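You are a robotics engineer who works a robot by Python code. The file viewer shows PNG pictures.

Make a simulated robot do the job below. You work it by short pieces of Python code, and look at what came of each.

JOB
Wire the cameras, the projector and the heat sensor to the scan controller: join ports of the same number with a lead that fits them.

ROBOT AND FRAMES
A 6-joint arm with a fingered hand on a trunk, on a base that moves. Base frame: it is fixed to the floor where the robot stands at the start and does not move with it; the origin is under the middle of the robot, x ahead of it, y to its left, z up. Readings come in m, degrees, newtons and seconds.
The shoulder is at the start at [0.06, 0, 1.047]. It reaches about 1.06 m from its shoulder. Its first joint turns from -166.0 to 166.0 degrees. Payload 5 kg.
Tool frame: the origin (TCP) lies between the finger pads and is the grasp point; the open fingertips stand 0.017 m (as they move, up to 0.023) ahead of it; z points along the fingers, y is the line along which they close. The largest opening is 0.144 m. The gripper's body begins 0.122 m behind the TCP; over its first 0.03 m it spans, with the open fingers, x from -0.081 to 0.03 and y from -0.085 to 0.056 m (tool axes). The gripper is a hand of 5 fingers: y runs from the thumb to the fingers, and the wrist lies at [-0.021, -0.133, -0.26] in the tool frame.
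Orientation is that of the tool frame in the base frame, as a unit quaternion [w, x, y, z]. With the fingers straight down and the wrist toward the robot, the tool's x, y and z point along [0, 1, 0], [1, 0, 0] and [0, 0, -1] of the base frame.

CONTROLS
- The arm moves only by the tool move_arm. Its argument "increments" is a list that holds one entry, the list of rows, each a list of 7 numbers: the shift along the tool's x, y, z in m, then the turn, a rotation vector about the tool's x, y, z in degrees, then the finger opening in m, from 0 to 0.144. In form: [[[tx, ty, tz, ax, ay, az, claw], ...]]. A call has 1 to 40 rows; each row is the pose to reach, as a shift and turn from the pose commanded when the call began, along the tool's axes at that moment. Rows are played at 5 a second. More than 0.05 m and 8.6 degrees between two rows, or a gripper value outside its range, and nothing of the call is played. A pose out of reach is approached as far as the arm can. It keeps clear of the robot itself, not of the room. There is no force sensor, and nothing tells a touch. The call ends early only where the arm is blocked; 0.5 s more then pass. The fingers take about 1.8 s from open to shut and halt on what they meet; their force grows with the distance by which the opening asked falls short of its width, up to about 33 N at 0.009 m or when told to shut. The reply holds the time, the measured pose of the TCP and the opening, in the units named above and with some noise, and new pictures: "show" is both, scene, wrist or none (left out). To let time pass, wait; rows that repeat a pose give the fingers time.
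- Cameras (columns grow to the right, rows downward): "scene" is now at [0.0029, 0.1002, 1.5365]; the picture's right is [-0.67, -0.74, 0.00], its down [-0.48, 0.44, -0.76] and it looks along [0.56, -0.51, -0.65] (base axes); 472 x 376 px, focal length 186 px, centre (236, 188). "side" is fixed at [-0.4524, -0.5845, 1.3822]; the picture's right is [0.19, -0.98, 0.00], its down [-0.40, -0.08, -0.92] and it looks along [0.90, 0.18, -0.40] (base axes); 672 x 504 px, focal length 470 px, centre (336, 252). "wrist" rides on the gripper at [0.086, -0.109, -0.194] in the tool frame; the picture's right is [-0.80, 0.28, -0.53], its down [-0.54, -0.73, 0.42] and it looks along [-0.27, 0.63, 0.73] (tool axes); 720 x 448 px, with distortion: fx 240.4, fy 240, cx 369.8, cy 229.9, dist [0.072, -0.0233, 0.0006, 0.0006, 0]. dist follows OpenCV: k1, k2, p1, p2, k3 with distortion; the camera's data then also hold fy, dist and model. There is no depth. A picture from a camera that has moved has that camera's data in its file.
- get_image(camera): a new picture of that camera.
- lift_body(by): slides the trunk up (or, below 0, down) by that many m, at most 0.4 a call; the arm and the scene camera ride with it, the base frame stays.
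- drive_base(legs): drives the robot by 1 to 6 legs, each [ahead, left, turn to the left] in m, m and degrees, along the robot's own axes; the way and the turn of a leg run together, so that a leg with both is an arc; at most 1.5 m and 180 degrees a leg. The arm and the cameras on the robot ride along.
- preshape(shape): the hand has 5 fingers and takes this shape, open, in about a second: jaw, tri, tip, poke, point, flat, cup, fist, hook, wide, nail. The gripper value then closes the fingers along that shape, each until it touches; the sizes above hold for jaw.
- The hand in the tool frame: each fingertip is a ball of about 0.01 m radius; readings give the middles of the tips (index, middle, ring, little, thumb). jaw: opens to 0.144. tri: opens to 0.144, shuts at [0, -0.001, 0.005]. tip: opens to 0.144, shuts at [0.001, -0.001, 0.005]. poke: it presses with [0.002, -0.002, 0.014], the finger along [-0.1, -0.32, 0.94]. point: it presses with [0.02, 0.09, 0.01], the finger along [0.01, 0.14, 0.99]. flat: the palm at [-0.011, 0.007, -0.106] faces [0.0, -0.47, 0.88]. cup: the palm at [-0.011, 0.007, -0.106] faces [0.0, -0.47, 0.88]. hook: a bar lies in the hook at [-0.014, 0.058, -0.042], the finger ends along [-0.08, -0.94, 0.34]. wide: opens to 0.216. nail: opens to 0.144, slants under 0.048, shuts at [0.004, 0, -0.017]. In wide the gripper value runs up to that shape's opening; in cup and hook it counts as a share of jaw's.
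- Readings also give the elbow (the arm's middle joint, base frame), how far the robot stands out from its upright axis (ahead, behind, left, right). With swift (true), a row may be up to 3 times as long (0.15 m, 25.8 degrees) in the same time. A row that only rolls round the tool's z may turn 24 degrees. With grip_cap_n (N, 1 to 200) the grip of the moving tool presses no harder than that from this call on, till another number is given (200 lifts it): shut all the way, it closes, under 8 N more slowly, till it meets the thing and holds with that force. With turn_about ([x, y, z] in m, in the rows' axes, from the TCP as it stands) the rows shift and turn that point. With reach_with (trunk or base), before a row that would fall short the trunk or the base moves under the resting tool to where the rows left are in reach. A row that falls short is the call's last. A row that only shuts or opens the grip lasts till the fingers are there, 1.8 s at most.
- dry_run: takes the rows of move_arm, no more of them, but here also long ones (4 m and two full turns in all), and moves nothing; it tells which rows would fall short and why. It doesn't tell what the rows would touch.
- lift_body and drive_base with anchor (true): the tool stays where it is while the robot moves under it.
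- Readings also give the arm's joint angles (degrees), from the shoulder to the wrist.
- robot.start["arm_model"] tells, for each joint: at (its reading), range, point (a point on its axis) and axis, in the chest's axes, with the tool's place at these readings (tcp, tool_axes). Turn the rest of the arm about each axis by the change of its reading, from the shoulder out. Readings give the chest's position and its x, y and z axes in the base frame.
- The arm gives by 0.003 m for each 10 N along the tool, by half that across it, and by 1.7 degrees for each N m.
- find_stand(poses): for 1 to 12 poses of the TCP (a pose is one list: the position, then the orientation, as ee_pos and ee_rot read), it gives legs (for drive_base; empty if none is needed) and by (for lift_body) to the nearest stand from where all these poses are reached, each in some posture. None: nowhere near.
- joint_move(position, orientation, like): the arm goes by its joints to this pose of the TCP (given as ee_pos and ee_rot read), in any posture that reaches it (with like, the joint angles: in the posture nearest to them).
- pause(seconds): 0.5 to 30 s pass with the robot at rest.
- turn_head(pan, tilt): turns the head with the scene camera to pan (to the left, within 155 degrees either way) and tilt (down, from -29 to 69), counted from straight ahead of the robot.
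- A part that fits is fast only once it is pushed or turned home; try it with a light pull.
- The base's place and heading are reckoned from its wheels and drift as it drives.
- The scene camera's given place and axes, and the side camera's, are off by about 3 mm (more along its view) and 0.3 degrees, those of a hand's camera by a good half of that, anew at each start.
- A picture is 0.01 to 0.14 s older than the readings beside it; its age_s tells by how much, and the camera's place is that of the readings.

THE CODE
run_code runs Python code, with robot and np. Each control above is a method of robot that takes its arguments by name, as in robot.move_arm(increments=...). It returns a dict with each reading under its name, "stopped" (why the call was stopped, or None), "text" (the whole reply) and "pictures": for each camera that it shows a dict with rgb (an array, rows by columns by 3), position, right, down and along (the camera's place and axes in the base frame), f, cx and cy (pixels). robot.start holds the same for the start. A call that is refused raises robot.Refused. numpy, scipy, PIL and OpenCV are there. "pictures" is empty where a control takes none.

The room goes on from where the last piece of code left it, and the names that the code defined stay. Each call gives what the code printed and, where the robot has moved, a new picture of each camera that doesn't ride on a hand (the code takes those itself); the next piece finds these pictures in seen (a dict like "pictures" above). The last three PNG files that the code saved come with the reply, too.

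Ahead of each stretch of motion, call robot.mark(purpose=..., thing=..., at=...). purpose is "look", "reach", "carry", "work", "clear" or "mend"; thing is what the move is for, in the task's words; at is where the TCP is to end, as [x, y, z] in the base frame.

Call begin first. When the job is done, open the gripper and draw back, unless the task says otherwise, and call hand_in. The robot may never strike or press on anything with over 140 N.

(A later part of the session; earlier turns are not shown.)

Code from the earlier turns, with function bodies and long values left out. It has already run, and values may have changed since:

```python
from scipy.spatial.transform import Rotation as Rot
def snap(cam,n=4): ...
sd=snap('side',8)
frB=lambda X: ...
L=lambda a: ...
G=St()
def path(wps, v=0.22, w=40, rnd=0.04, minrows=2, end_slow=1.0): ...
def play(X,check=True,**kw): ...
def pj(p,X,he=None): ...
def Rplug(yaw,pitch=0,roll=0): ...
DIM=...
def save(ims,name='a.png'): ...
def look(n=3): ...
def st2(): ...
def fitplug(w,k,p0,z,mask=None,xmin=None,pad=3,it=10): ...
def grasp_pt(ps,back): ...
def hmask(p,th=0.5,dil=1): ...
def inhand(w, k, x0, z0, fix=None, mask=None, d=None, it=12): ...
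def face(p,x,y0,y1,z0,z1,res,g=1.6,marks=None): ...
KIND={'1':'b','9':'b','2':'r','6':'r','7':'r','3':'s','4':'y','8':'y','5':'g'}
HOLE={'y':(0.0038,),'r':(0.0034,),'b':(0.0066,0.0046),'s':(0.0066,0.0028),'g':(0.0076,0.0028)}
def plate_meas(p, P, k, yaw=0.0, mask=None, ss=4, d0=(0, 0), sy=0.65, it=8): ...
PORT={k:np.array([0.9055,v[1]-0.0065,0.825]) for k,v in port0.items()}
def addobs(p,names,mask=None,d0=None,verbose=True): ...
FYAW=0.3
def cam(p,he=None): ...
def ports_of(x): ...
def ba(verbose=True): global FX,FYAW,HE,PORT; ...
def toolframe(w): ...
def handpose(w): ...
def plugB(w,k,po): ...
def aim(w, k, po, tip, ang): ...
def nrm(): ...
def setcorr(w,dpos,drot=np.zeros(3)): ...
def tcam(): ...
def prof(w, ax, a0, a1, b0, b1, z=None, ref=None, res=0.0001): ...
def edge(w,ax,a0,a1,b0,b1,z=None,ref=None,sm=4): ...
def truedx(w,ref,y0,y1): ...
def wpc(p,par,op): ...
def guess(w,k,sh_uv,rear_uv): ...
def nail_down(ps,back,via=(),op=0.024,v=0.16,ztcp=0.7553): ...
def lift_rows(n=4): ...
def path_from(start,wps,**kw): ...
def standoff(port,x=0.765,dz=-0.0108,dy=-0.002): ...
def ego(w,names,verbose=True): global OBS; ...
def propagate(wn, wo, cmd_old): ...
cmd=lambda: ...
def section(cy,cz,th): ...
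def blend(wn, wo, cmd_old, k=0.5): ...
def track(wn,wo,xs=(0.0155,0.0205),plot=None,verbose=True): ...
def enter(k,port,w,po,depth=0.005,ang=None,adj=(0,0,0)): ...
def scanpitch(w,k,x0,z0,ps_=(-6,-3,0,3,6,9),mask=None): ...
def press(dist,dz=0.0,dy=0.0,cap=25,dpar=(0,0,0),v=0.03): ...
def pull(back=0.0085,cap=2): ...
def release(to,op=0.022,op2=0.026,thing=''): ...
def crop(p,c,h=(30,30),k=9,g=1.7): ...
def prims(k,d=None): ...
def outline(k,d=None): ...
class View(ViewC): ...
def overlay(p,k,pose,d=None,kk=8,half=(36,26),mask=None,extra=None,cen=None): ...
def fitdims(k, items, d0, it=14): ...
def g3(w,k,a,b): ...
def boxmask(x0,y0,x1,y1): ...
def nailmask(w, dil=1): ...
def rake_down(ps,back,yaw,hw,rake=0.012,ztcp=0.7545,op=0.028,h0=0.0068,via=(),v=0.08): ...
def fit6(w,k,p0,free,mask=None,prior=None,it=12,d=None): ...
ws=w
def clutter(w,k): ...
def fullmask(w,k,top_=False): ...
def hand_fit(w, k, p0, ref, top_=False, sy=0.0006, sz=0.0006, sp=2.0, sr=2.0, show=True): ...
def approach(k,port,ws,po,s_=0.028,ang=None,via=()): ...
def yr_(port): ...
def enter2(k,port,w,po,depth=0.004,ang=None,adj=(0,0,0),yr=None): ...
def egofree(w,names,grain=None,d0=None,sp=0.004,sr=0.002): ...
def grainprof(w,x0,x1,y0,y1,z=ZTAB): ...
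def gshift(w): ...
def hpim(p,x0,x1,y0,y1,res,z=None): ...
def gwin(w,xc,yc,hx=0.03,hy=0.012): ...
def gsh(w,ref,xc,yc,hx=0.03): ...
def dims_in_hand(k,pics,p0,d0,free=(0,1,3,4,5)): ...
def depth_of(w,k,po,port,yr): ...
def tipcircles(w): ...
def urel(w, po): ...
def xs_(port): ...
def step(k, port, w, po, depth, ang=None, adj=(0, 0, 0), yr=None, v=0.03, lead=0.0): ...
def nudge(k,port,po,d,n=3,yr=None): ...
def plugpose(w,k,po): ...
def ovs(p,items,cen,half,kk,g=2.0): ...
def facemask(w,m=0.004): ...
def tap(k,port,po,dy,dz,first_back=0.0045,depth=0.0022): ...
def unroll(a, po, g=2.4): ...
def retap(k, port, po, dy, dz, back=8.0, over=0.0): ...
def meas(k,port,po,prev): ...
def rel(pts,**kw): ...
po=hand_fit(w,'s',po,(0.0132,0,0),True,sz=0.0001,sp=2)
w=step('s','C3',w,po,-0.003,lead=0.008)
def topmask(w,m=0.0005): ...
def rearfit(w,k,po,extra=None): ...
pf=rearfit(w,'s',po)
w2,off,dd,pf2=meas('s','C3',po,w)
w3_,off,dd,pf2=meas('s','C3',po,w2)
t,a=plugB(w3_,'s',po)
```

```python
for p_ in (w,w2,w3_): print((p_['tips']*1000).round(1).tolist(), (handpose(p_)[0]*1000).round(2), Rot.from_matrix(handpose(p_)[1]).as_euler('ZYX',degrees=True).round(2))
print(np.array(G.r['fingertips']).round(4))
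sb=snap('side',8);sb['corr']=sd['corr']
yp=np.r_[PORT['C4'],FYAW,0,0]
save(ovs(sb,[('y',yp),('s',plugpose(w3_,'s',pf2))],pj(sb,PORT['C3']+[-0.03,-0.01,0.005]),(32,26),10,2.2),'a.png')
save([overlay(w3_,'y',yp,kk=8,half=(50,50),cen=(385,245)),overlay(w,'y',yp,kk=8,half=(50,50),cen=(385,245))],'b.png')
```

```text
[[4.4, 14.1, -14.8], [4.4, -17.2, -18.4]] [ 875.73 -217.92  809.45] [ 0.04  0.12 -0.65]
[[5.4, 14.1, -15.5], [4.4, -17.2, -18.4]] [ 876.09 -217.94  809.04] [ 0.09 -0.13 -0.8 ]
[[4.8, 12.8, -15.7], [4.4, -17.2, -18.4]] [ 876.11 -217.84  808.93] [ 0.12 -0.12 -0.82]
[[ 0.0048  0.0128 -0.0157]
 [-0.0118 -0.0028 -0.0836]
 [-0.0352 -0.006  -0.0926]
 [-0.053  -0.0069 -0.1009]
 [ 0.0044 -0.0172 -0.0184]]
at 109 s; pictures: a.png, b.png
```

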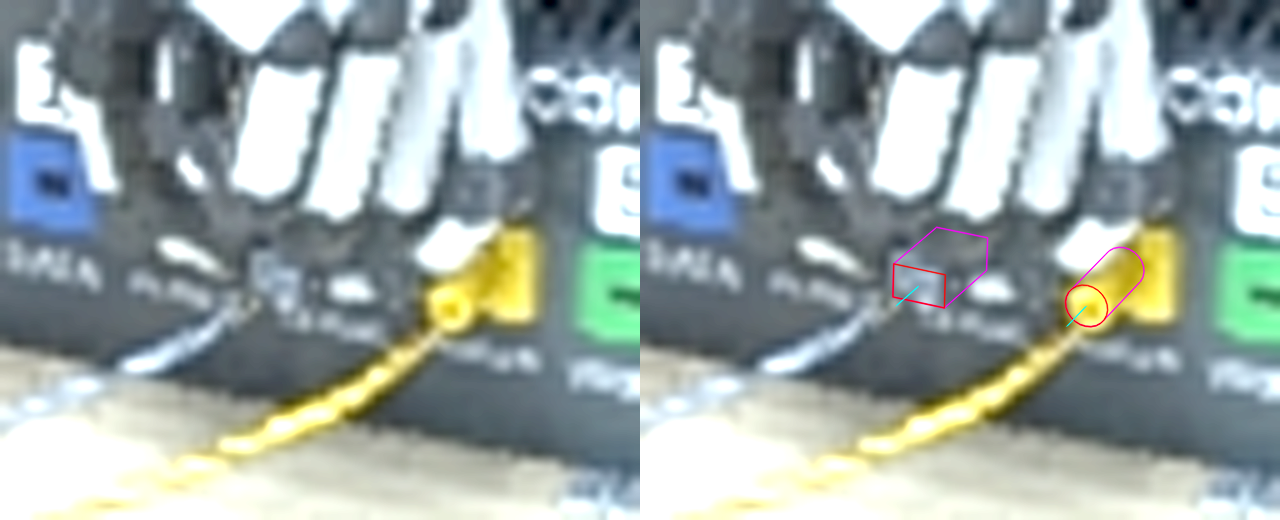

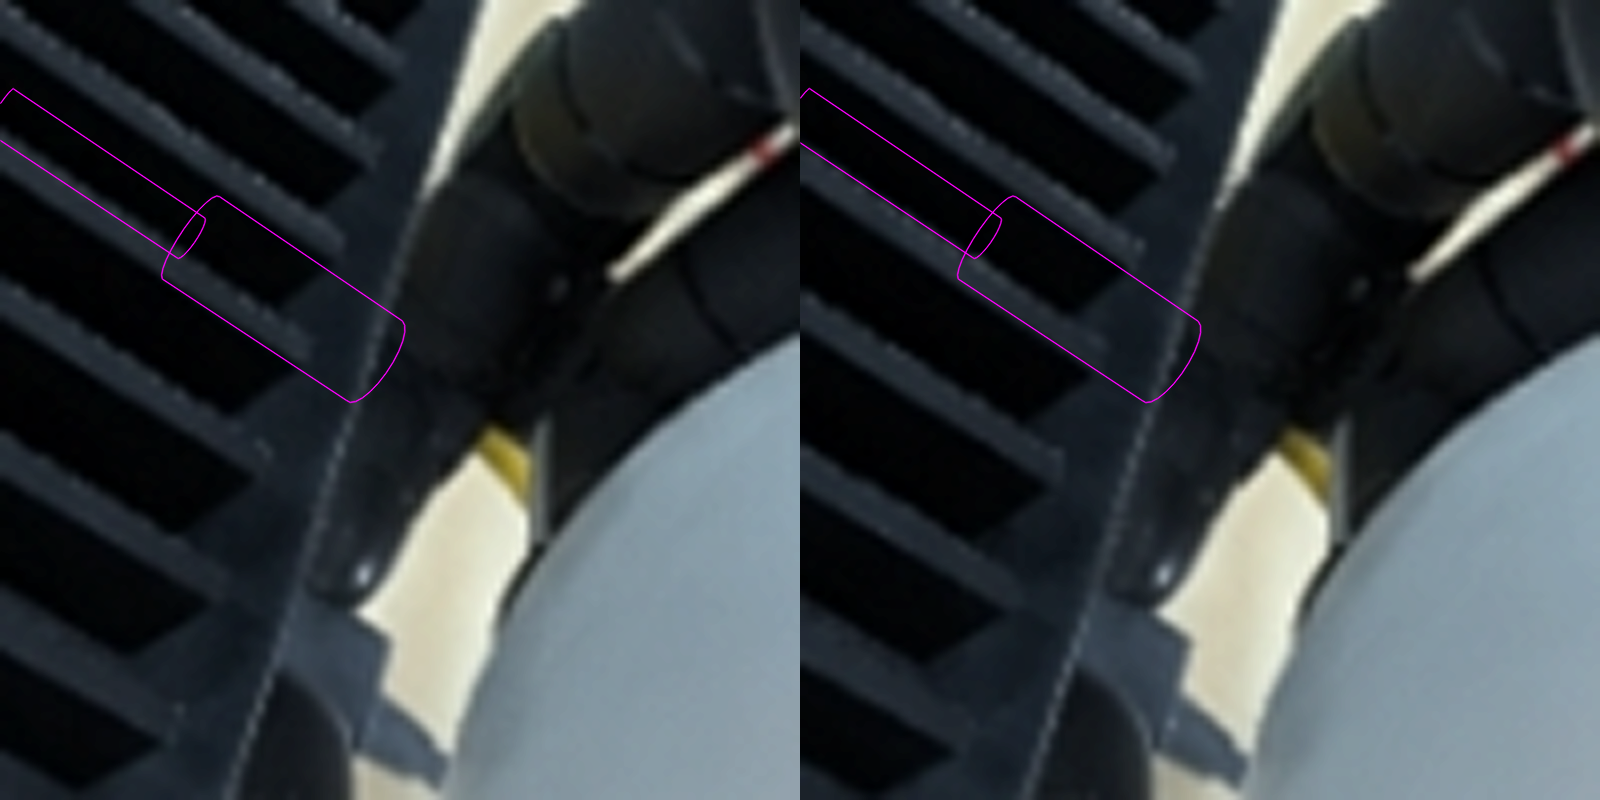

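```python
for p_ in G.pics[36:]:
    o,R=handpose(p_)
    print(p_['i'],(p_['tips']*1000).round(1).tolist(), (o*1000).round(1), Rot.from_matrix(R).as_euler('ZYX',degrees=True).round(2))
```

```text
36 [[4.3, 15.0, -16.9], [4.2, -17.2, -17.8]] [669.2 110.  754.6] [81.03 -0.07 -0.01]
37 [[4.9, 15.0, -15.9], [3.4, -17.6, -17.3]] [663.1 110.8 754. ] [81.   -0.21 -0.29]
38 [[4.9, 15.0, -15.9], [4.5, -17.1, -17.9]] [663.5 113.3 754.4] [81.01 -0.33 -0.39]
39 [[5.2, 13.5, -16.4], [2.9, -16.6, -17.7]] [ 766.1 -214.7  811.8] [-4.41  0.04 -0.13]
40 [[5.2, 13.5, -16.4], [2.9, -16.6, -17.7]] [ 848.3 -215.4  810.5] [-6.23 -1.17  0.08]
41 [[5.2, 13.5, -16.4], [1.1, -16.7, -18.3]] [ 880.6 -216.2  811.3] [-4.93  0.31 -0.63]
42 [[5.2, 13.5, -16.4], [4.4, -18.3, -17.5]] [ 851.5 -216.5  813.6] [-4.82  0.25 -0.65]
43 [[5.2, 13.5, -16.4], [4.4, -18.3, -17.5]] [ 859.2 -217.1  814.4] [ 3.85  0.13 -0.97]
44 [[5.2, 13.5, -16.4], [3.2, -17.2, -18.1]] [ 880.4 -216.1  812.1] [ 3.23  0.17 -0.86]
45 [[5.2, 13.5, -16.4], [3.6, -18.4, -18.7]] [ 856.7 -216.5  810.9] [ 3.37  0.19 -0.94]
46 [[5.2, 13.5, -16.4], [3.6, -18.4, -18.7]] [ 874.4 -219.1  810.4] [ 3.83 -0.15 -1.11]
47 [[5.2, 13.5, -16.4], [2.7, -18.0, -17.3]] [ 878.6 -217.9  809.4] [ 3.94  0.07 -1.07]
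48 [[5.2, 13.5, -16.4], [4.8, -18.0, -17.4]] [ 878.5 -217.8  809.7] [ 4.07  0.06 -1.1 ]
49 [[5.2, 13.5, -16.4], [3.5, -18.6, -18.7]] [ 878.9 -218.1  809.8] [ 4.08  0.09 -1.06]
50 [[5.2, 13.5, -16.4], [4.2, -18.4, -18.3]] [ 878.8 -217.5  810.4] [ 4.01  0.19 -0.92]
51 [[5.2, 13.5, -16.4], [4.2, -18.4, -18.3]] [ 875.8 -216.5  811.6] [ 4.28  0.13 -1.02]
52 [[5.2, 13.1, -16.3], [4.2, -18.4, -18.3]] [ 875.9 -218.5  809.7] [ 4.09  0.01 -1.16]
53 [[5.2, 13.1, -16.3], [4.2, -18.4, -18.3]] [ 876.9 -218.3  809.4] [ 4.   -0.02 -1.26]
54 [[5.2, 13.1, -16.3], [4.2, -18.4, -18.3]] [ 878.9 -218.9  809.6] [ 3.86  0.16 -1.3 ]
55 [[5.2, 13.1, -16.3], [2.8, -18.0, -18.0]] [ 879.  -219.7  809.8] [ 3.78 -0.13 -1.4 ]
56 [[5.2, 13.1, -16.3], [2.0, -17.1, -17.6]] [ 879.1 -219.4  809.1] [ 3.7  -0.04 -1.51]
57 [[4.8, 14.6, -15.7], [3.5, -17.3, -18.1]] [ 873.  -218.   809.1] [ 4.    0.07 -1.1 ]
58 [[4.8, 14.6, -15.7], [3.5, -17.3, -18.1]] [ 859.1 -218.7  805.6] [ 4.03  0.07 -1.1 ]
59 [[4.4, 14.1, -14.8], [4.4, -17.2, -18.4]] [ 875.7 -217.9  809.5] [ 0.04  0.12 -0.65]
60 [[5.4, 14.1, -15.5], [4.4, -17.2, -18.4]] [ 876.1 -217.9  809. ] [ 0.09 -0.13 -0.8 ]
61 [[4.8, 12.8, -15.7], [4.4, -17.2, -18.4]] [ 876.1 -217.8  808.9] [ 0.12 -0.12 -0.82]
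at 109 s; pictures: none, as the robot has not moved
```

```python
pm=(po+pf2)/2;pm[0]=pf2[0]
t0,a0=plugB(w3_,'s',pm);print((t0-PORT['C3'])*1000,a0)
tip=t0.copy();tip[1:]=PORT['C3'][1:]
tgt=aim(w3_,'s',pm,tip,[a0[0],-1.5,-1.7]);tgt[2]+=0.002;print((tgt-cmd())[:3]*1000,tgt[3:])
robot.mark(purpose='carry',thing='grey lead, plug for controller port 3',at=L(frB(tgt[:3]+[0.01,0,0])))
c_old=cmd();play(path([[*tgt,0]],v=0.02,w=5));w4=look(4);st2();blend(w4,w3_,c_old);track(w4,ws,xs=xs_('C3'))
pf3=rearfit(w4,'s',po);pm=(po+pf3)/2;pm[0]=pf3[0]
for p_ in (po,pf3,pm):
    t,a=plugB(w4,'s',p_);print(((t-PORT['C3'])*1000).round(2),a.round(2),depth_of(w4,'s',p_,'C3',yr_('C3')))
print(handpose(w4)[0]*1000)
```

```text
[-1.4358  0.5532  0.8808] [-0.7243  0.2191 -0.3074]
[-0.3865 -0.867   2.0927] [ 0.0213 -1.7782 -1.7863]
t 110.0 tcp [ 0.8738 -0.2179  0.8085] [-0.03 -1.77 -1.85] dev mm [ 0.9  0.9 -0. ] [-0.05  0.   -0.06] open 0.0098 tips [  5.4  14.3 -16.3   4.4 -17.2 -18.4]
cmd-vs-read mm [1.04 0.68 2.11] [-0.34 -0.15  0.21]
track n 27 dy,dz mm [-0.45 -0.63] roll 0.038 last [-0.    0.01  0.02] tip sig mm [0.25 0.17] rms deg 0.041 angles [19. 65.]
    [ 0.92 -0.73 -2.51] 364.7    [ 0.83 -0.41 -1.79] 361.8    [ 0.85  0.18 -0.48] 375.3
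[-2.5  -0.04  0.52] [ 0.25 -1.63 -1.49] (-2.27, 0.24)
[-1.67 -0.72  0.51] [-1.54 -1.56 -1.54] (-1.44, 0.24)
[-1.67 -0.38  0.5 ] [-0.65 -1.6  -1.51] (-1.44, 0.24)
[ 875.4126 -219.0445  809.5662]
at 110 s; pictures: scene, side
```

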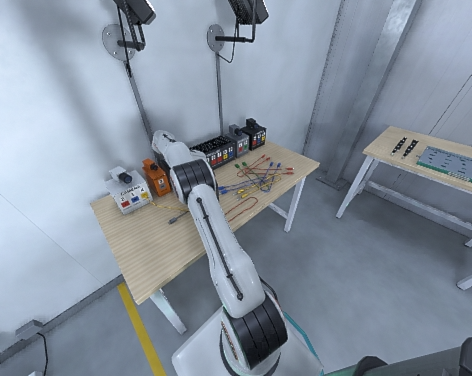

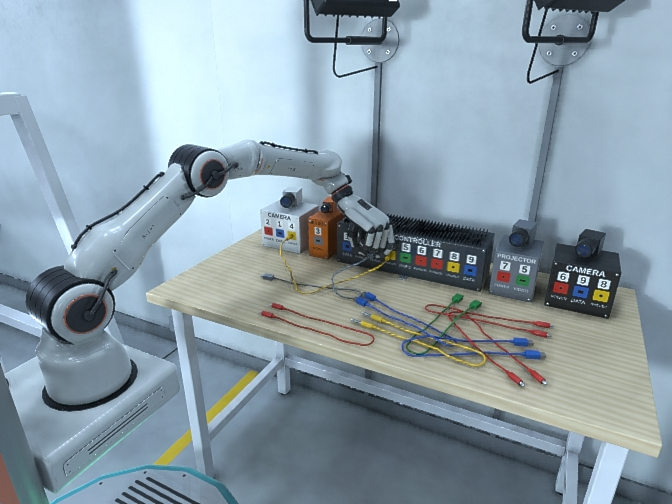

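```python
robot.mark(purpose='work',thing='grey lead into controller port 3',at=L(frB(G.cp+[0.012,0,-0.001])))
rel([(0.6,0.2,-0.7),(1.5,0.3,-1.0),(3.0,0.3,-1.0),(4.5,0.3,-1.0),(5.5,0.3,-1.0)])
w5,off,dd,pf4=meas('s','C3',po,w4);st2();print(handpose(w5)[0]*1000)
```

```text
[ 0.12 -0.59 -2.04] 137.1    [ 0.14 -0.16 -1.07] 127.5    [ 0.11 -0.02 -0.96] 129.3
>> tip off [-0.17 -0.01] tip depth 1.67 plug change [ 0.14 -0.16 -1.07] ang [-1.2 -1.5 -1.7] dev [-0.2 -0.3  1.4]
t 111.2 tcp [ 0.8781 -0.2188  0.8089] [-0.39 -1.68 -2.04] dev mm [-0.2 -0.3  1.4] [-0.41  0.09 -0.25] open 0.0097 tips [  5.3  13.1 -15.8   4.4 -17.2 -18.4]
[ 879.7782 -218.6899  808.9979]
at 111 s; pictures: scene, side
```

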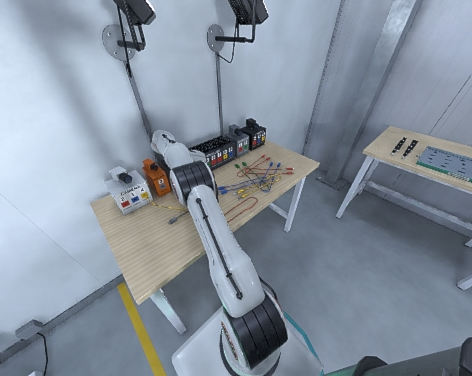

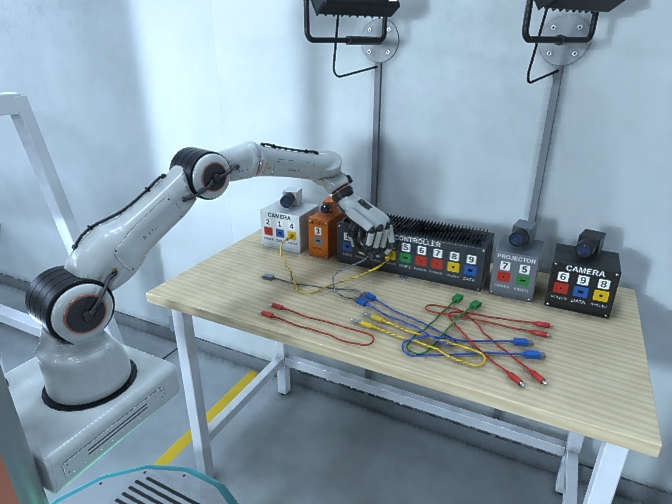

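```python
rel([(1.5,0,0),(3.0,0,0)])
w6,off,dd,pf5=meas('s','C3',po,w5);st2();print(handpose(w6)[0]*1000)
save([overlay(toolframe(w5),'s',pf4,kk=10,half=(30,30)),overlay(toolframe(w6),'s',pf5,kk=10,half=(30,30))],'a.png')
```

```text
[-0.7  -0.57 -1.55] 25.6    [-0.89 -0.49 -1.24] 23.7    [-0.58 -0.7  -1.47] 27.4
>> tip off [-0.84  0.11] tip depth 2.77 plug change [-0.89 -0.49 -1.24] ang [-1.5 -1.4 -1.7] dev [-1.1 -1.1  0.9]
t 111.8 tcp [ 0.8803 -0.2195  0.8084] [-0.53 -1.61 -2.14] dev mm [-1.1 -1.1  0.9] [-0.55  0.17 -0.35] open 0.0097 tips [  4.   14.5 -16.1   3.7 -16.7 -17.3]
[ 881.9004 -218.9505  809.0373]
at 112 s; pictures: scene, side, a.png
```

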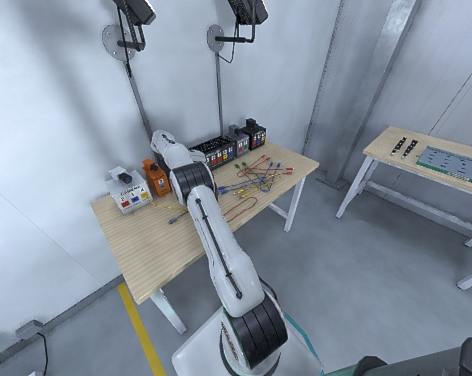

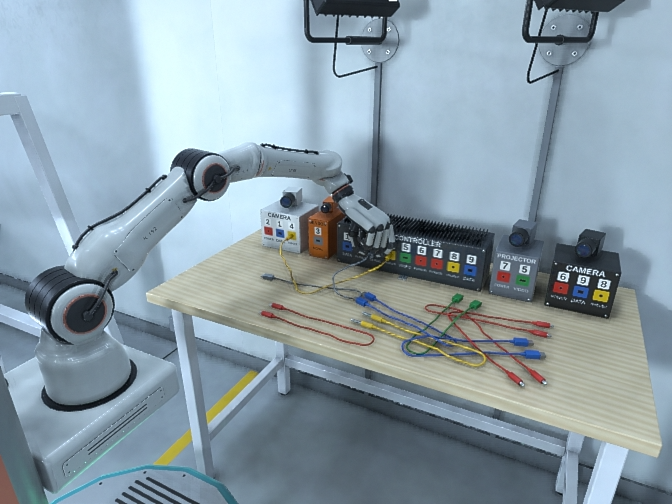

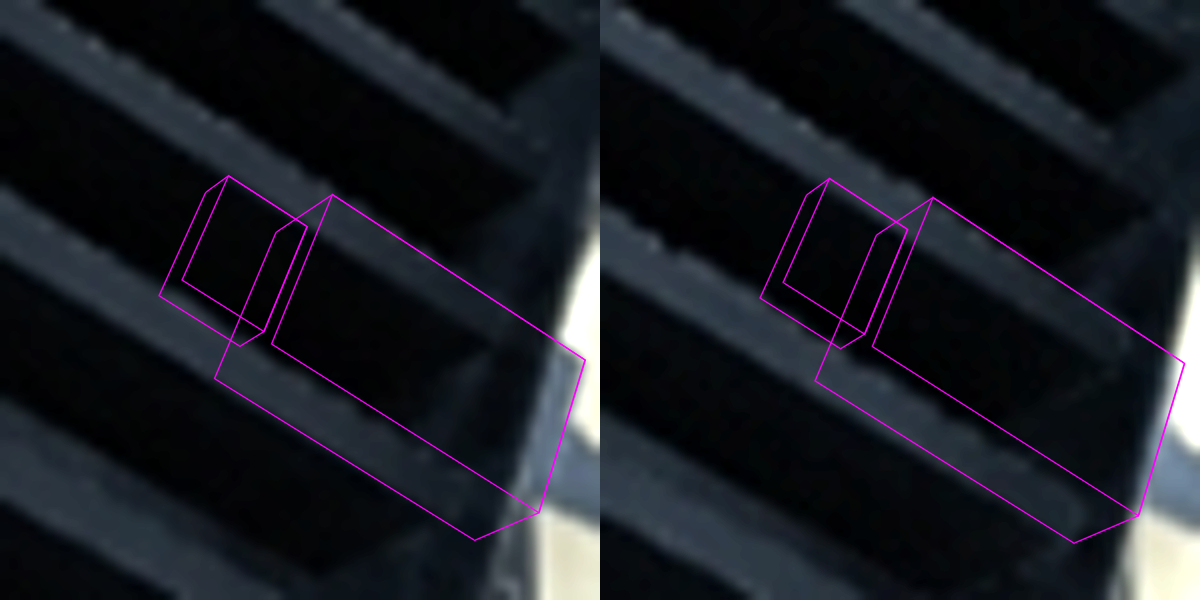

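```python
w7=press(0.0095,dz=0.0003,dy=0.0005,dpar=(0.8,1.3,0.3))
w7['corr']=w6['corr'].copy();track(w7,ws,xs=xs_('C3'));print(handpose(w7)[0]*1000,depth_of(w7,'s',pf5,'C3',yr_('C3')))
sb=snap('side',8);sb['corr']=sd['corr']
yp=np.r_[PORT['C4'],FYAW,0,0];gp=np.r_[PORT['C3'],FYAW,0,0]
save(ovs(sb,[('y',yp),('s',gp)],pj(sb,PORT['C3']+[-0.03,-0.01,0.005]),(32,26),10,2.2),'a.png')
save([crop(p_,(378,280),(25,25),10,2.0) for p_ in (w4,w6,w7)],'b.png')
```

```text
t 113.0 tcp [ 0.8856 -0.2206  0.8116] [-0.53  0.77 -2.32] dev mm [-5.3 -2.8  3.8] [-1.35  1.25 -0.84] open 0.0083 tips [  7.9  13.4 -15.6   0.1 -17.5 -17.7]
track n 27 dy,dz mm [-1.18 -1.12] roll 0.045 last [ 0.    0.   -0.01] tip sig mm [0.25 0.17] rms deg 0.036 angles [19. 65.]
[ 887.1818 -221.0514  811.122 ] (7.96, 0.14)
at 113 s; pictures: scene, side, a.png, b.png
```

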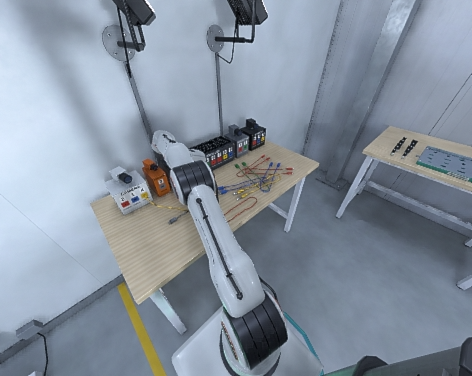

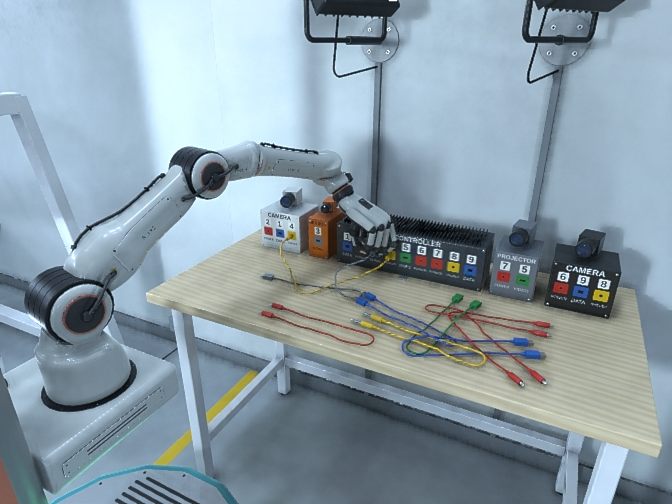

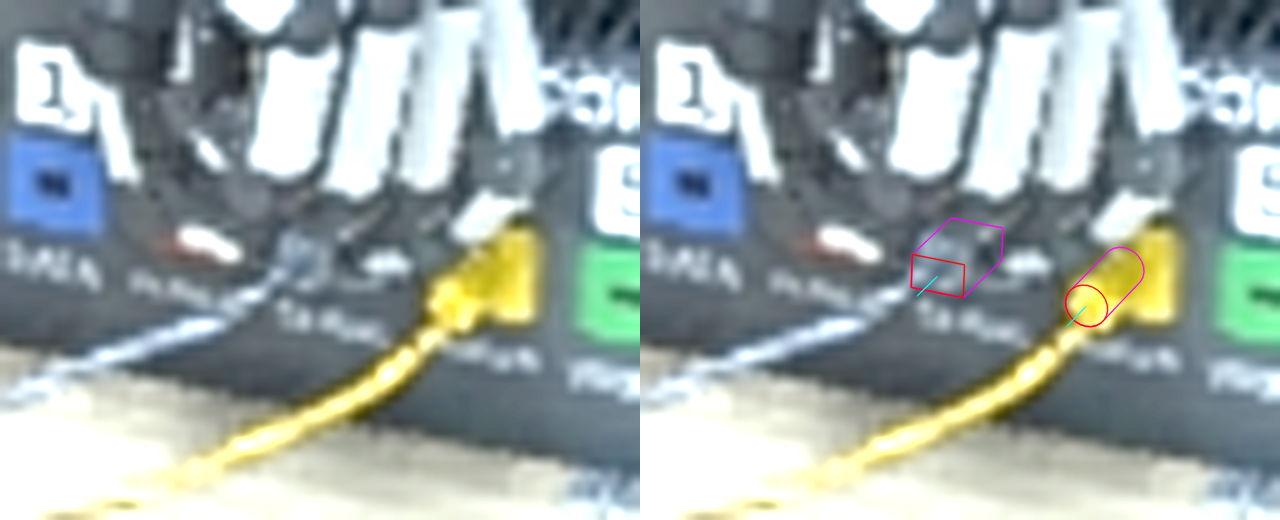

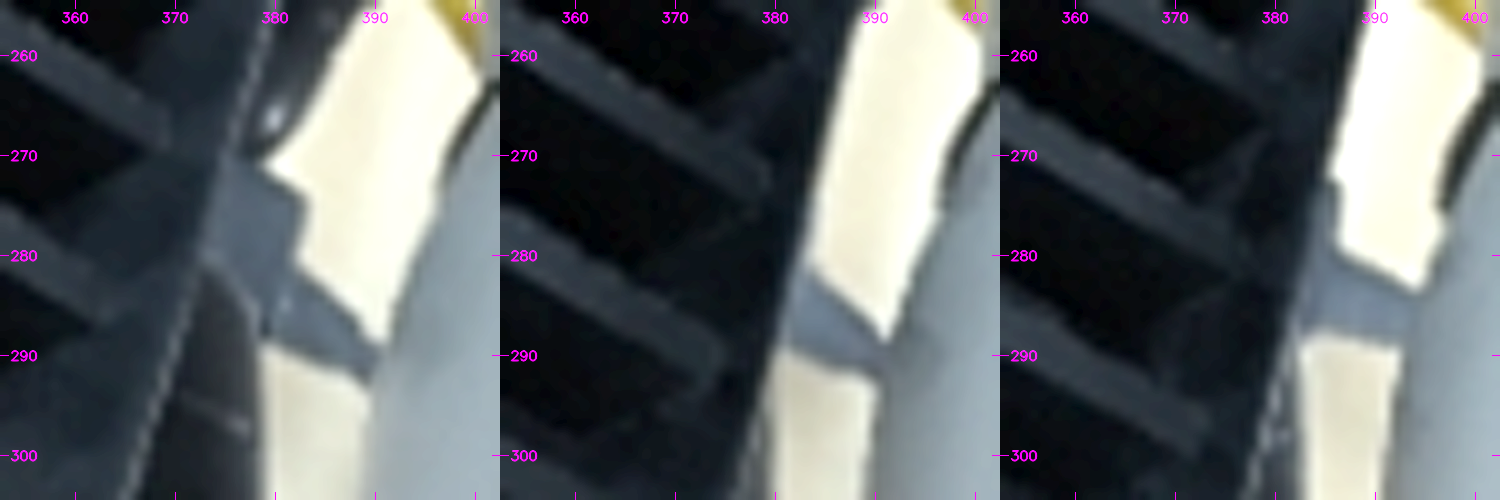

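```python
rel([(-2.0,0,0),(-4.0,0,0)],grip_cap_n=12)
w8=look(4);st2();w8['corr']=w7['corr'].copy();track(w8,ws,xs=xs_('C3'));print(handpose(w8)[0]*1000,depth_of(w8,'s',pf5,'C3',yr_('C3')))
sb=snap('side',8);sb['corr']=sd['corr']
save(ovs(sb,[('y',yp),('s',gp)],pj(sb,PORT['C3']+[-0.03,-0.01,0.005]),(32,26),10,2.2),'a.png')
def cone(pose,k='s'):
    R=Rplug(*pose[3:]);b=DIM[k][3]
    return [np.array([[-b,0,0],[-b-0.02,0,0]])@R.T+pose[:3]]
save([overlay(p_,'s',gp,kk=12,half=(22,22),cen=(382,280),extra=cone(gp)) for p_ in (w6,w7,w8)],'b.png')
```

```text
t 113.9 tcp [ 0.8896 -0.2201  0.8116] [ 0.49  0.26 -2.24] dev mm [ 2.7 -2.2  3.8] [-0.33  0.74 -0.76] open 0.0096 tips [  3.6  13.6 -16.2   0.1 -17.5 -17.7]
track n 16 dy,dz mm [-0.15 -0.03] roll 0.012 last [-0.07 -0.13 -0.06] tip sig mm [0.28 0.3 ] rms deg 0.06 angles [19. 53.]
[ 891.1879 -220.5862  811.0453] (10.32, -1.58)
at 114 s; pictures: scene, side, a.png, b.png
```

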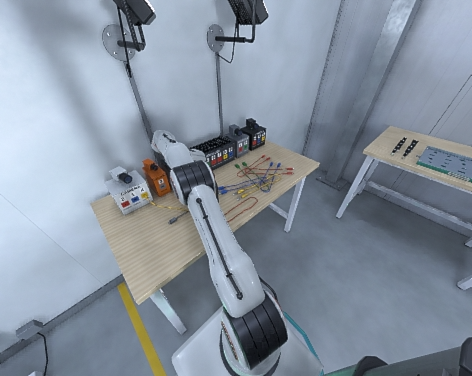

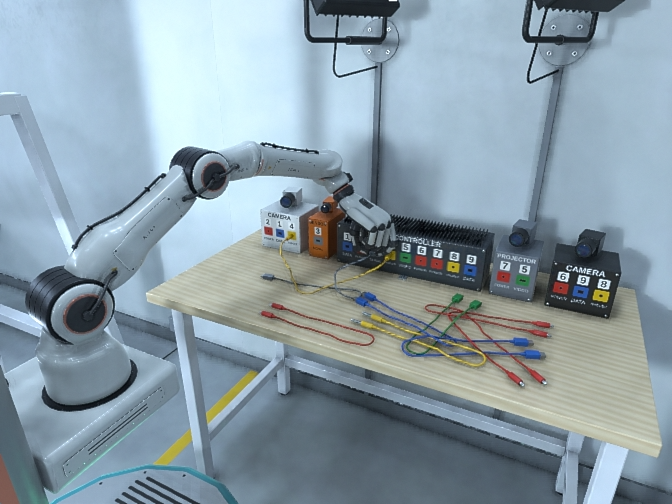

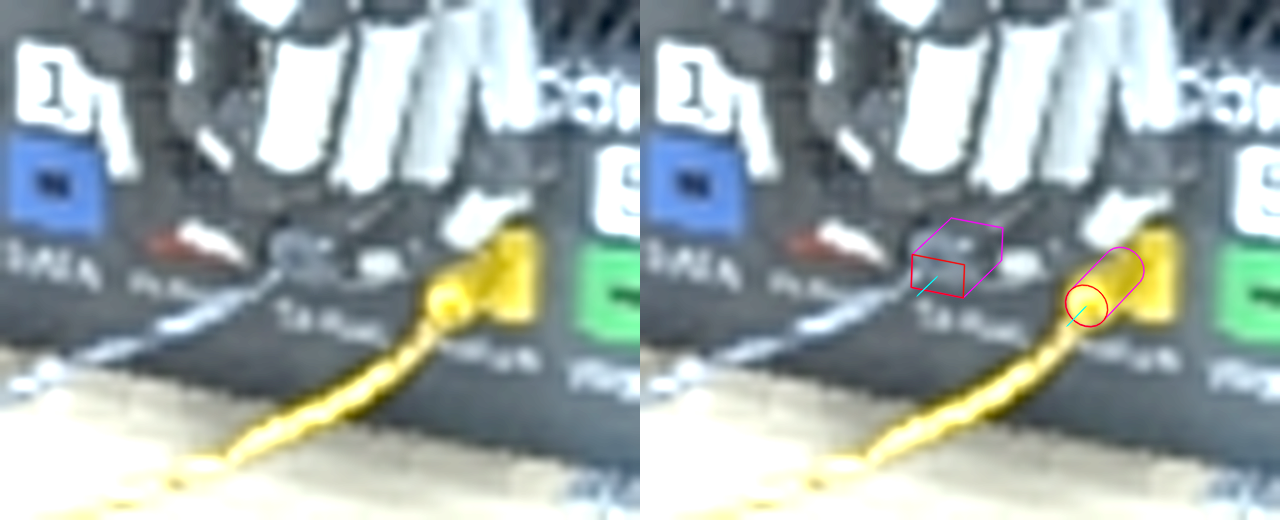

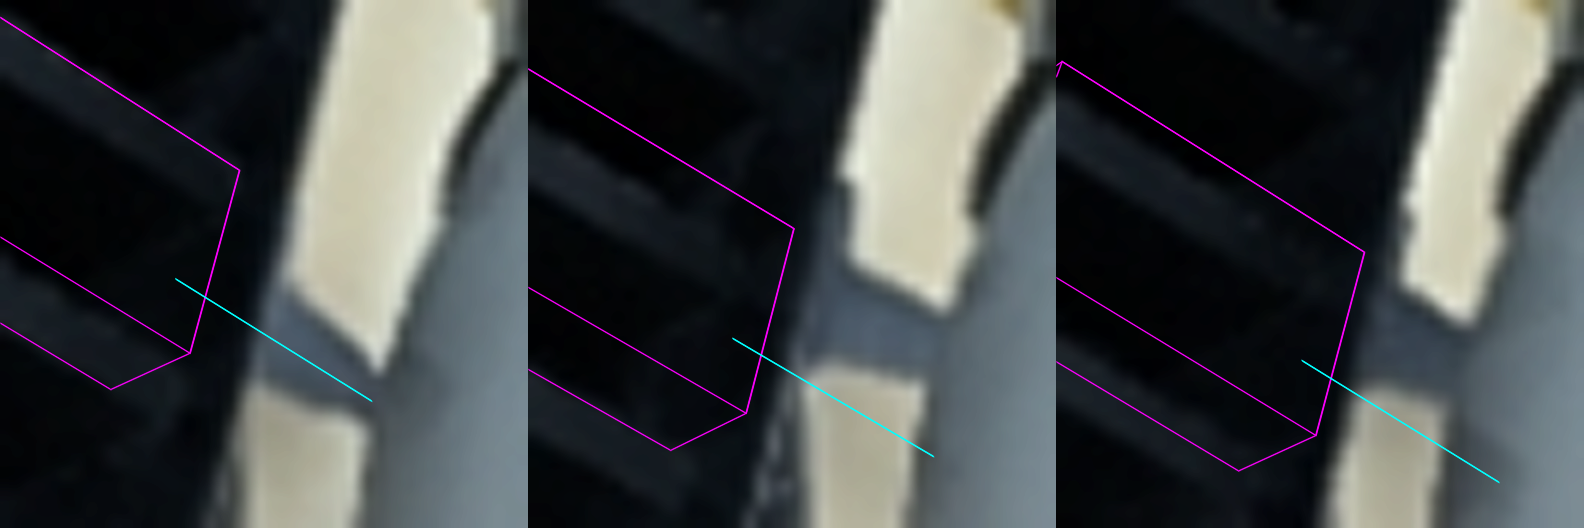

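```python
rel([(0,0,1.5),(0,0,2.8),(0,0,2.8)],grip_cap_n=3)
w9=look(4);st2();w9['corr']=w8['corr'].copy();track(w9,ws,xs=xs_('C3'));print(handpose(w9)[0]*1000,depth_of(w9,'s',pf5,'C3',yr_('C3')))
sb=snap('side',8);sb['corr']=sd['corr']
save(ovs(sb,[('y',yp),('s',gp)],pj(sb,PORT['C3']+[-0.03,-0.01,0.005]),(32,26),10,2.2),'a.png')
save([overlay(p_,'s',gp,kk=12,half=(22,22),cen=(382,280),extra=cone(gp)) for p_ in (w7,w8,w9)],'b.png')
```

```text
t 115.0 tcp [ 0.8873 -0.2205  0.8123] [ 0.6   0.01 -1.88] dev mm [ 0.4 -2.6  1.6] [-0.22  0.49 -0.39] open 0.0097 tips [  4.1  14.6 -14.7   1.6 -17.8 -17.9]
track n 26 dy,dz mm [ 0.94 -0.36] roll 0.061 last [ 0.02  0.01 -0.02] tip sig mm [0.29 0.2 ] rms deg 0.053 angles [19. 65.]
[ 888.8773 -219.8888  811.1902] (9.92, 0.27)
at 115 s; pictures: scene, side, a.png, b.png
```

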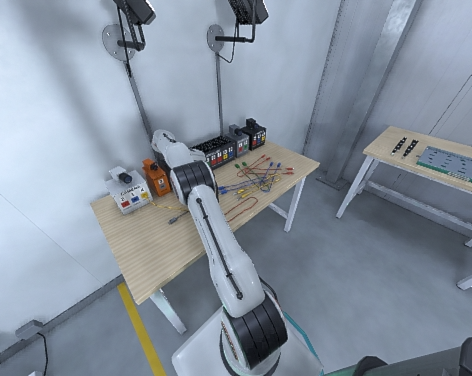

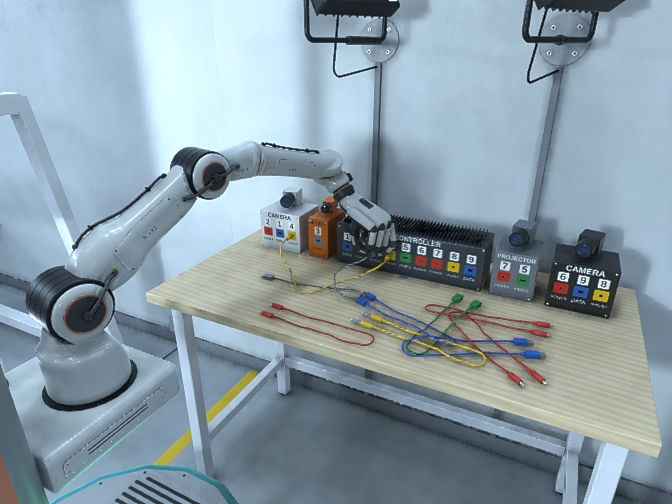

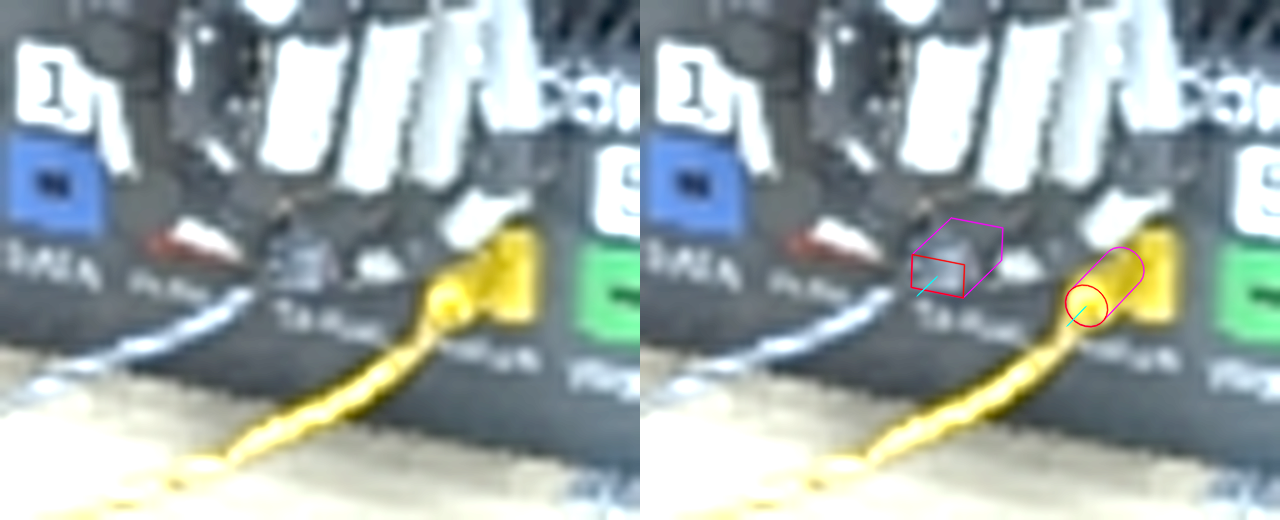

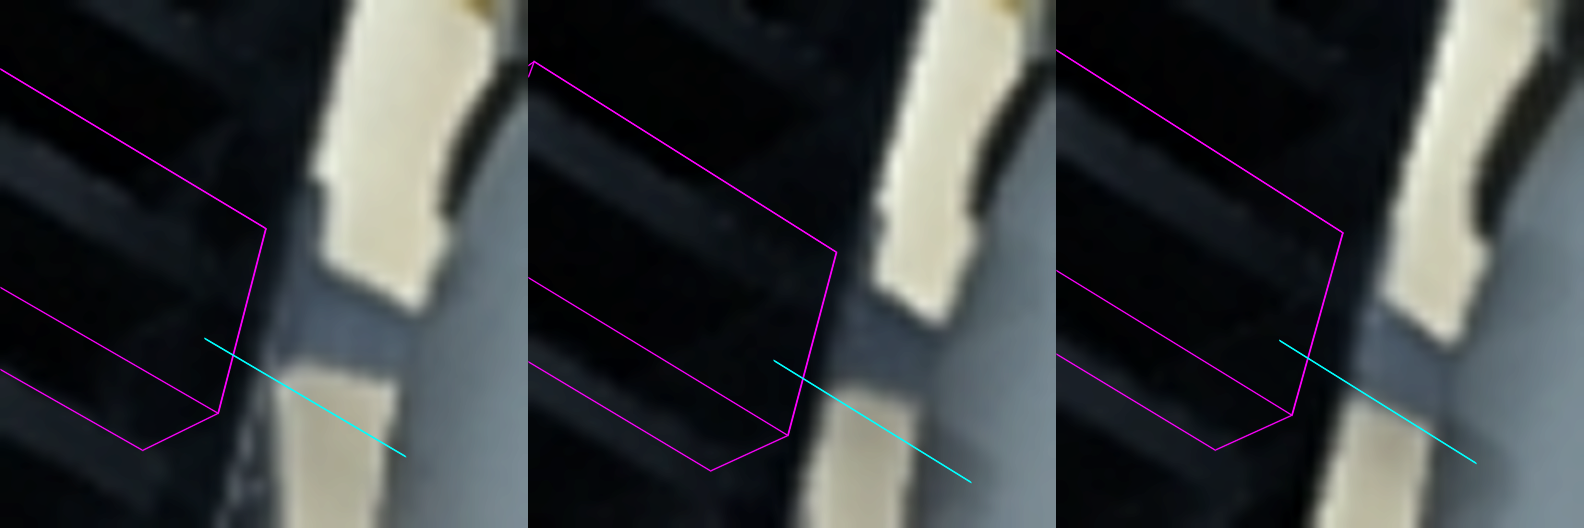

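```python
rel([(-2,0,0.3),(-4,0,0.5),(-6,0,0.5)],grip_cap_n=2)
w10=look(4);st2();w10['corr']=w9['corr'].copy();track(w10,ws,xs=xs_('C3'));print(handpose(w10)[0]*1000,depth_of(w10,'s',pf5,'C3',yr_('C3')))
sb=snap('side',8);sb['corr']=sd['corr']
save(ovs(sb,[('y',yp),('s',gp)],pj(sb,PORT['C3']+[-0.03,-0.01,0.005]),(32,26),10,2.2),'a.png')
save([overlay(p_,'s',gp,kk=12,half=(22,22),cen=(382,280),extra=cone(gp)) for p_ in (w8,w9,w10)],'b.png')
```

```text
t 116.1 tcp [ 0.8847 -0.2169  0.8113] [ 1.03 -0.5  -1.67] dev mm [3.8 1.  0.2] [ 0.21 -0.02 -0.19] open 0.0108 tips [  3.9  15.3 -15.8   3.  -19.9 -17.5]
track n 26 dy,dz mm [-1.82  0.43] roll -0.007 last [-0.07  0.02  0.08] tip sig mm [0.24 0.18] rms deg 0.046 angles [19. 65.]
[ 886.2924 -218.109   810.683 ] (7.1, -0.06)
at 116 s; pictures: scene, side, a.png, b.png
```

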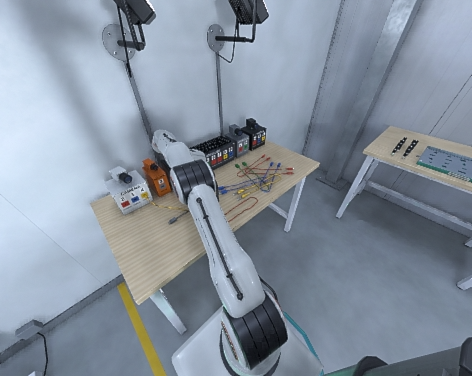

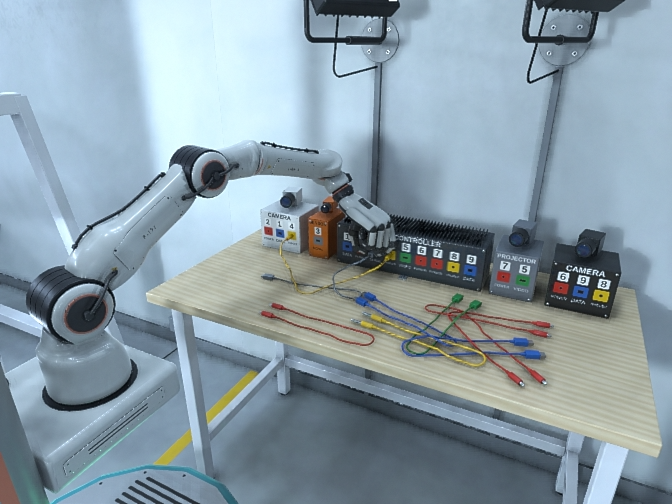

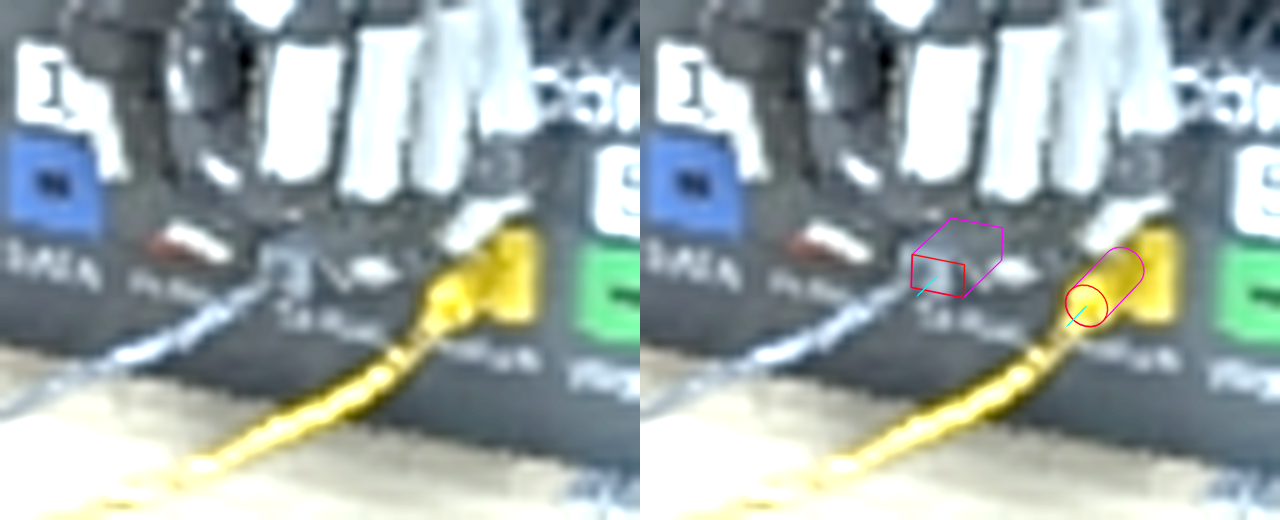

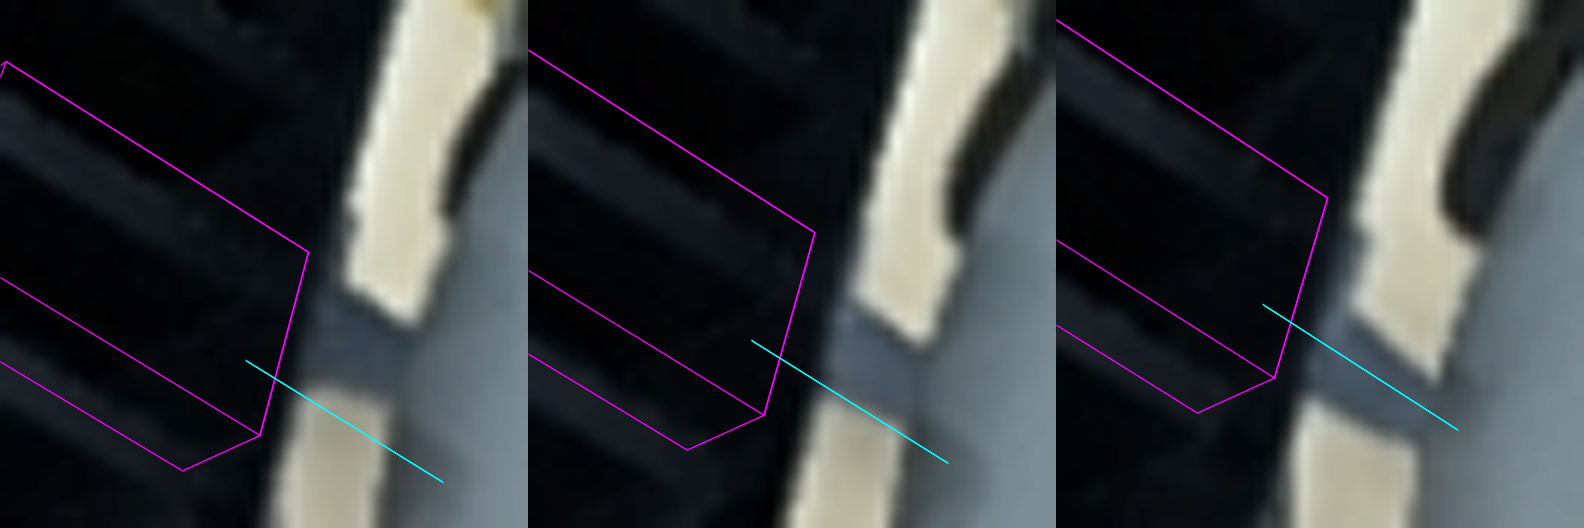

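```python
rel([(-2,0,0),(-4,0,0)],grip_cap_n=2)
w11=look(4);st2();w11['corr']=w10['corr'].copy();track(w11,ws,xs=xs_('C3'));print(handpose(w11)[0]*1000,depth_of(w11,'s',pf5,'C3',yr_('C3')))
save([overlay(p_,'s',gp,kk=12,half=(22,22),cen=(382,280),extra=cone(gp)) for p_ in (w9,w10,w11)],'b.png')
```

```text
t 117.0 tcp [ 0.8779 -0.2187  0.8109] [ 0.9  -0.48 -1.52] dev mm [ 1.  -0.7 -0.2] [ 0.08 -0.   -0.03] open 0.0106 tips [  4.1  14.9 -16.2   3.  -18.3 -17.6]
track n 27 dy,dz mm [1.46 0.21] roll -0.028 last [0.01 0.03 0.1 ] tip sig mm [0.24 0.16] rms deg 0.05 angles [19. 65.]
[ 879.4783 -218.5107  810.5105] (1.23, 0.88)
at 117 s; pictures: scene, side, b.png
```

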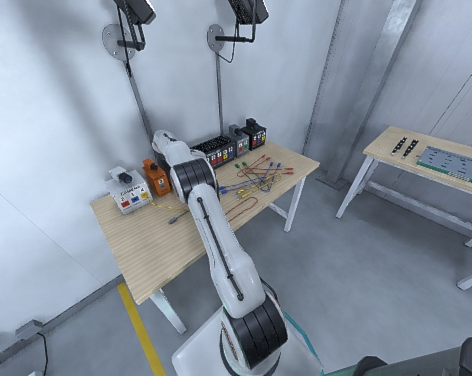

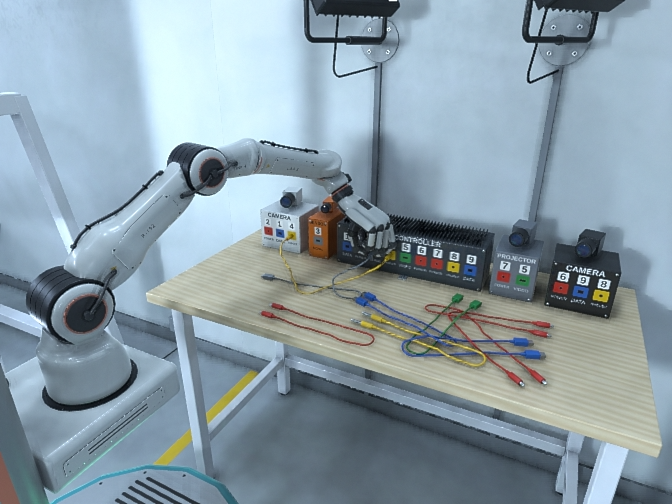

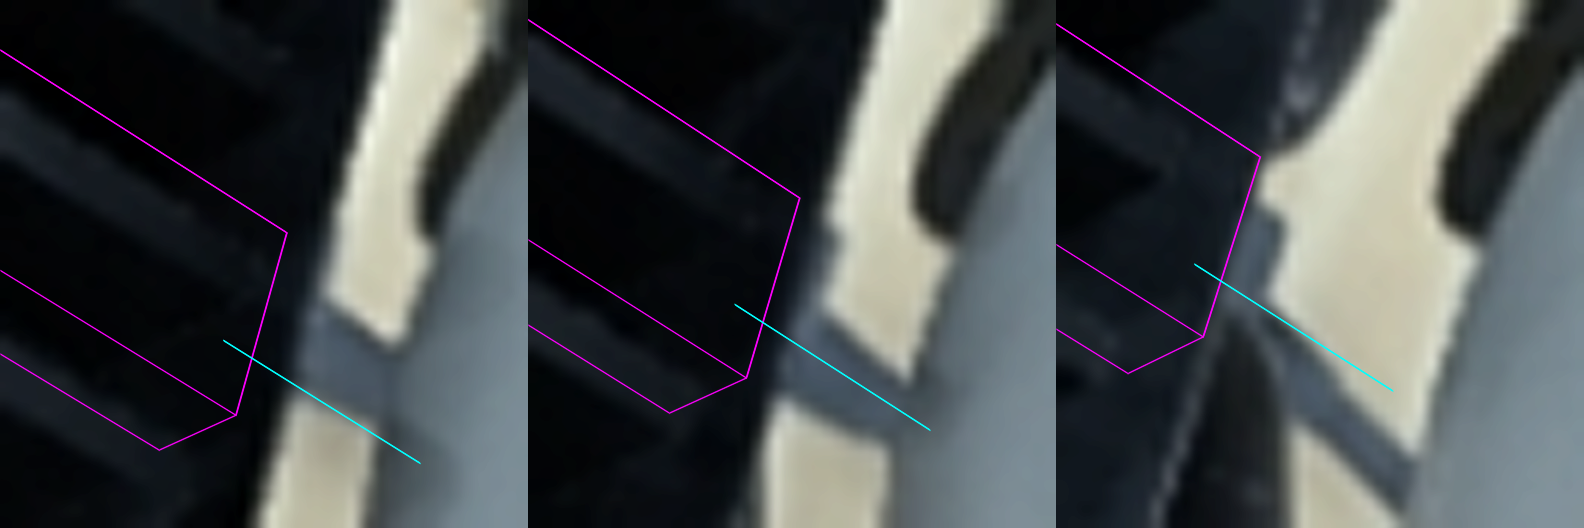

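```python
sb=snap('side',16);sb['corr']=sd['corr']
def pose_in(port,k,out,yaw,pitch,roll=0):
    # plug pivoting about the middle of the part of the pin that is in the socket; out = distance short of flush
    R=Rplug(FYAW+yaw,pitch,roll);ins=DIM[k][0]-out;piv=PORT[port]+nrm()*ins/2
    return np.r_[piv-R[:,0]*(out+ins/2),FYAW+yaw,pitch,roll]
c1=pose_in('C3','s',0.002,-9,0);c2=pose_in('C3','s',0.0037,-5,7)
cs=pj(sb,PORT['C3']+[-0.035,0,0.0])
save([ovs(sb,[('s',c1)],cs,(16,14),16,2.2)[0],ovs(sb,[('s',c1)],cs,(16,14),16,2.2)[1],ovs(sb,[('s',c2)],cs,(16,14),16,2.2)[1]],'a.png')
save([overlay(w11,'s',c_,kk=14,half=(22,22),cen=(378,280),extra=cone(c_)) for c_ in (c1,c2)],'b.png')
X=PORT['C3']-[0.033,0,0]
for d in np.eye(3): print((pj(w11,X+d*0.001)-pj(w11,X)).round(2),(pj(sb,X+d*0.001)-pj(sb,X)).round(2))
```

```text
[-0.84 -0.54] [ 0.14 -0.13]
[-0.29  0.91] [-0.32 -0.06]
[ 0.6 -0.3] [ 0.01 -0.32]
at 117 s; pictures: a.png, b.png
```

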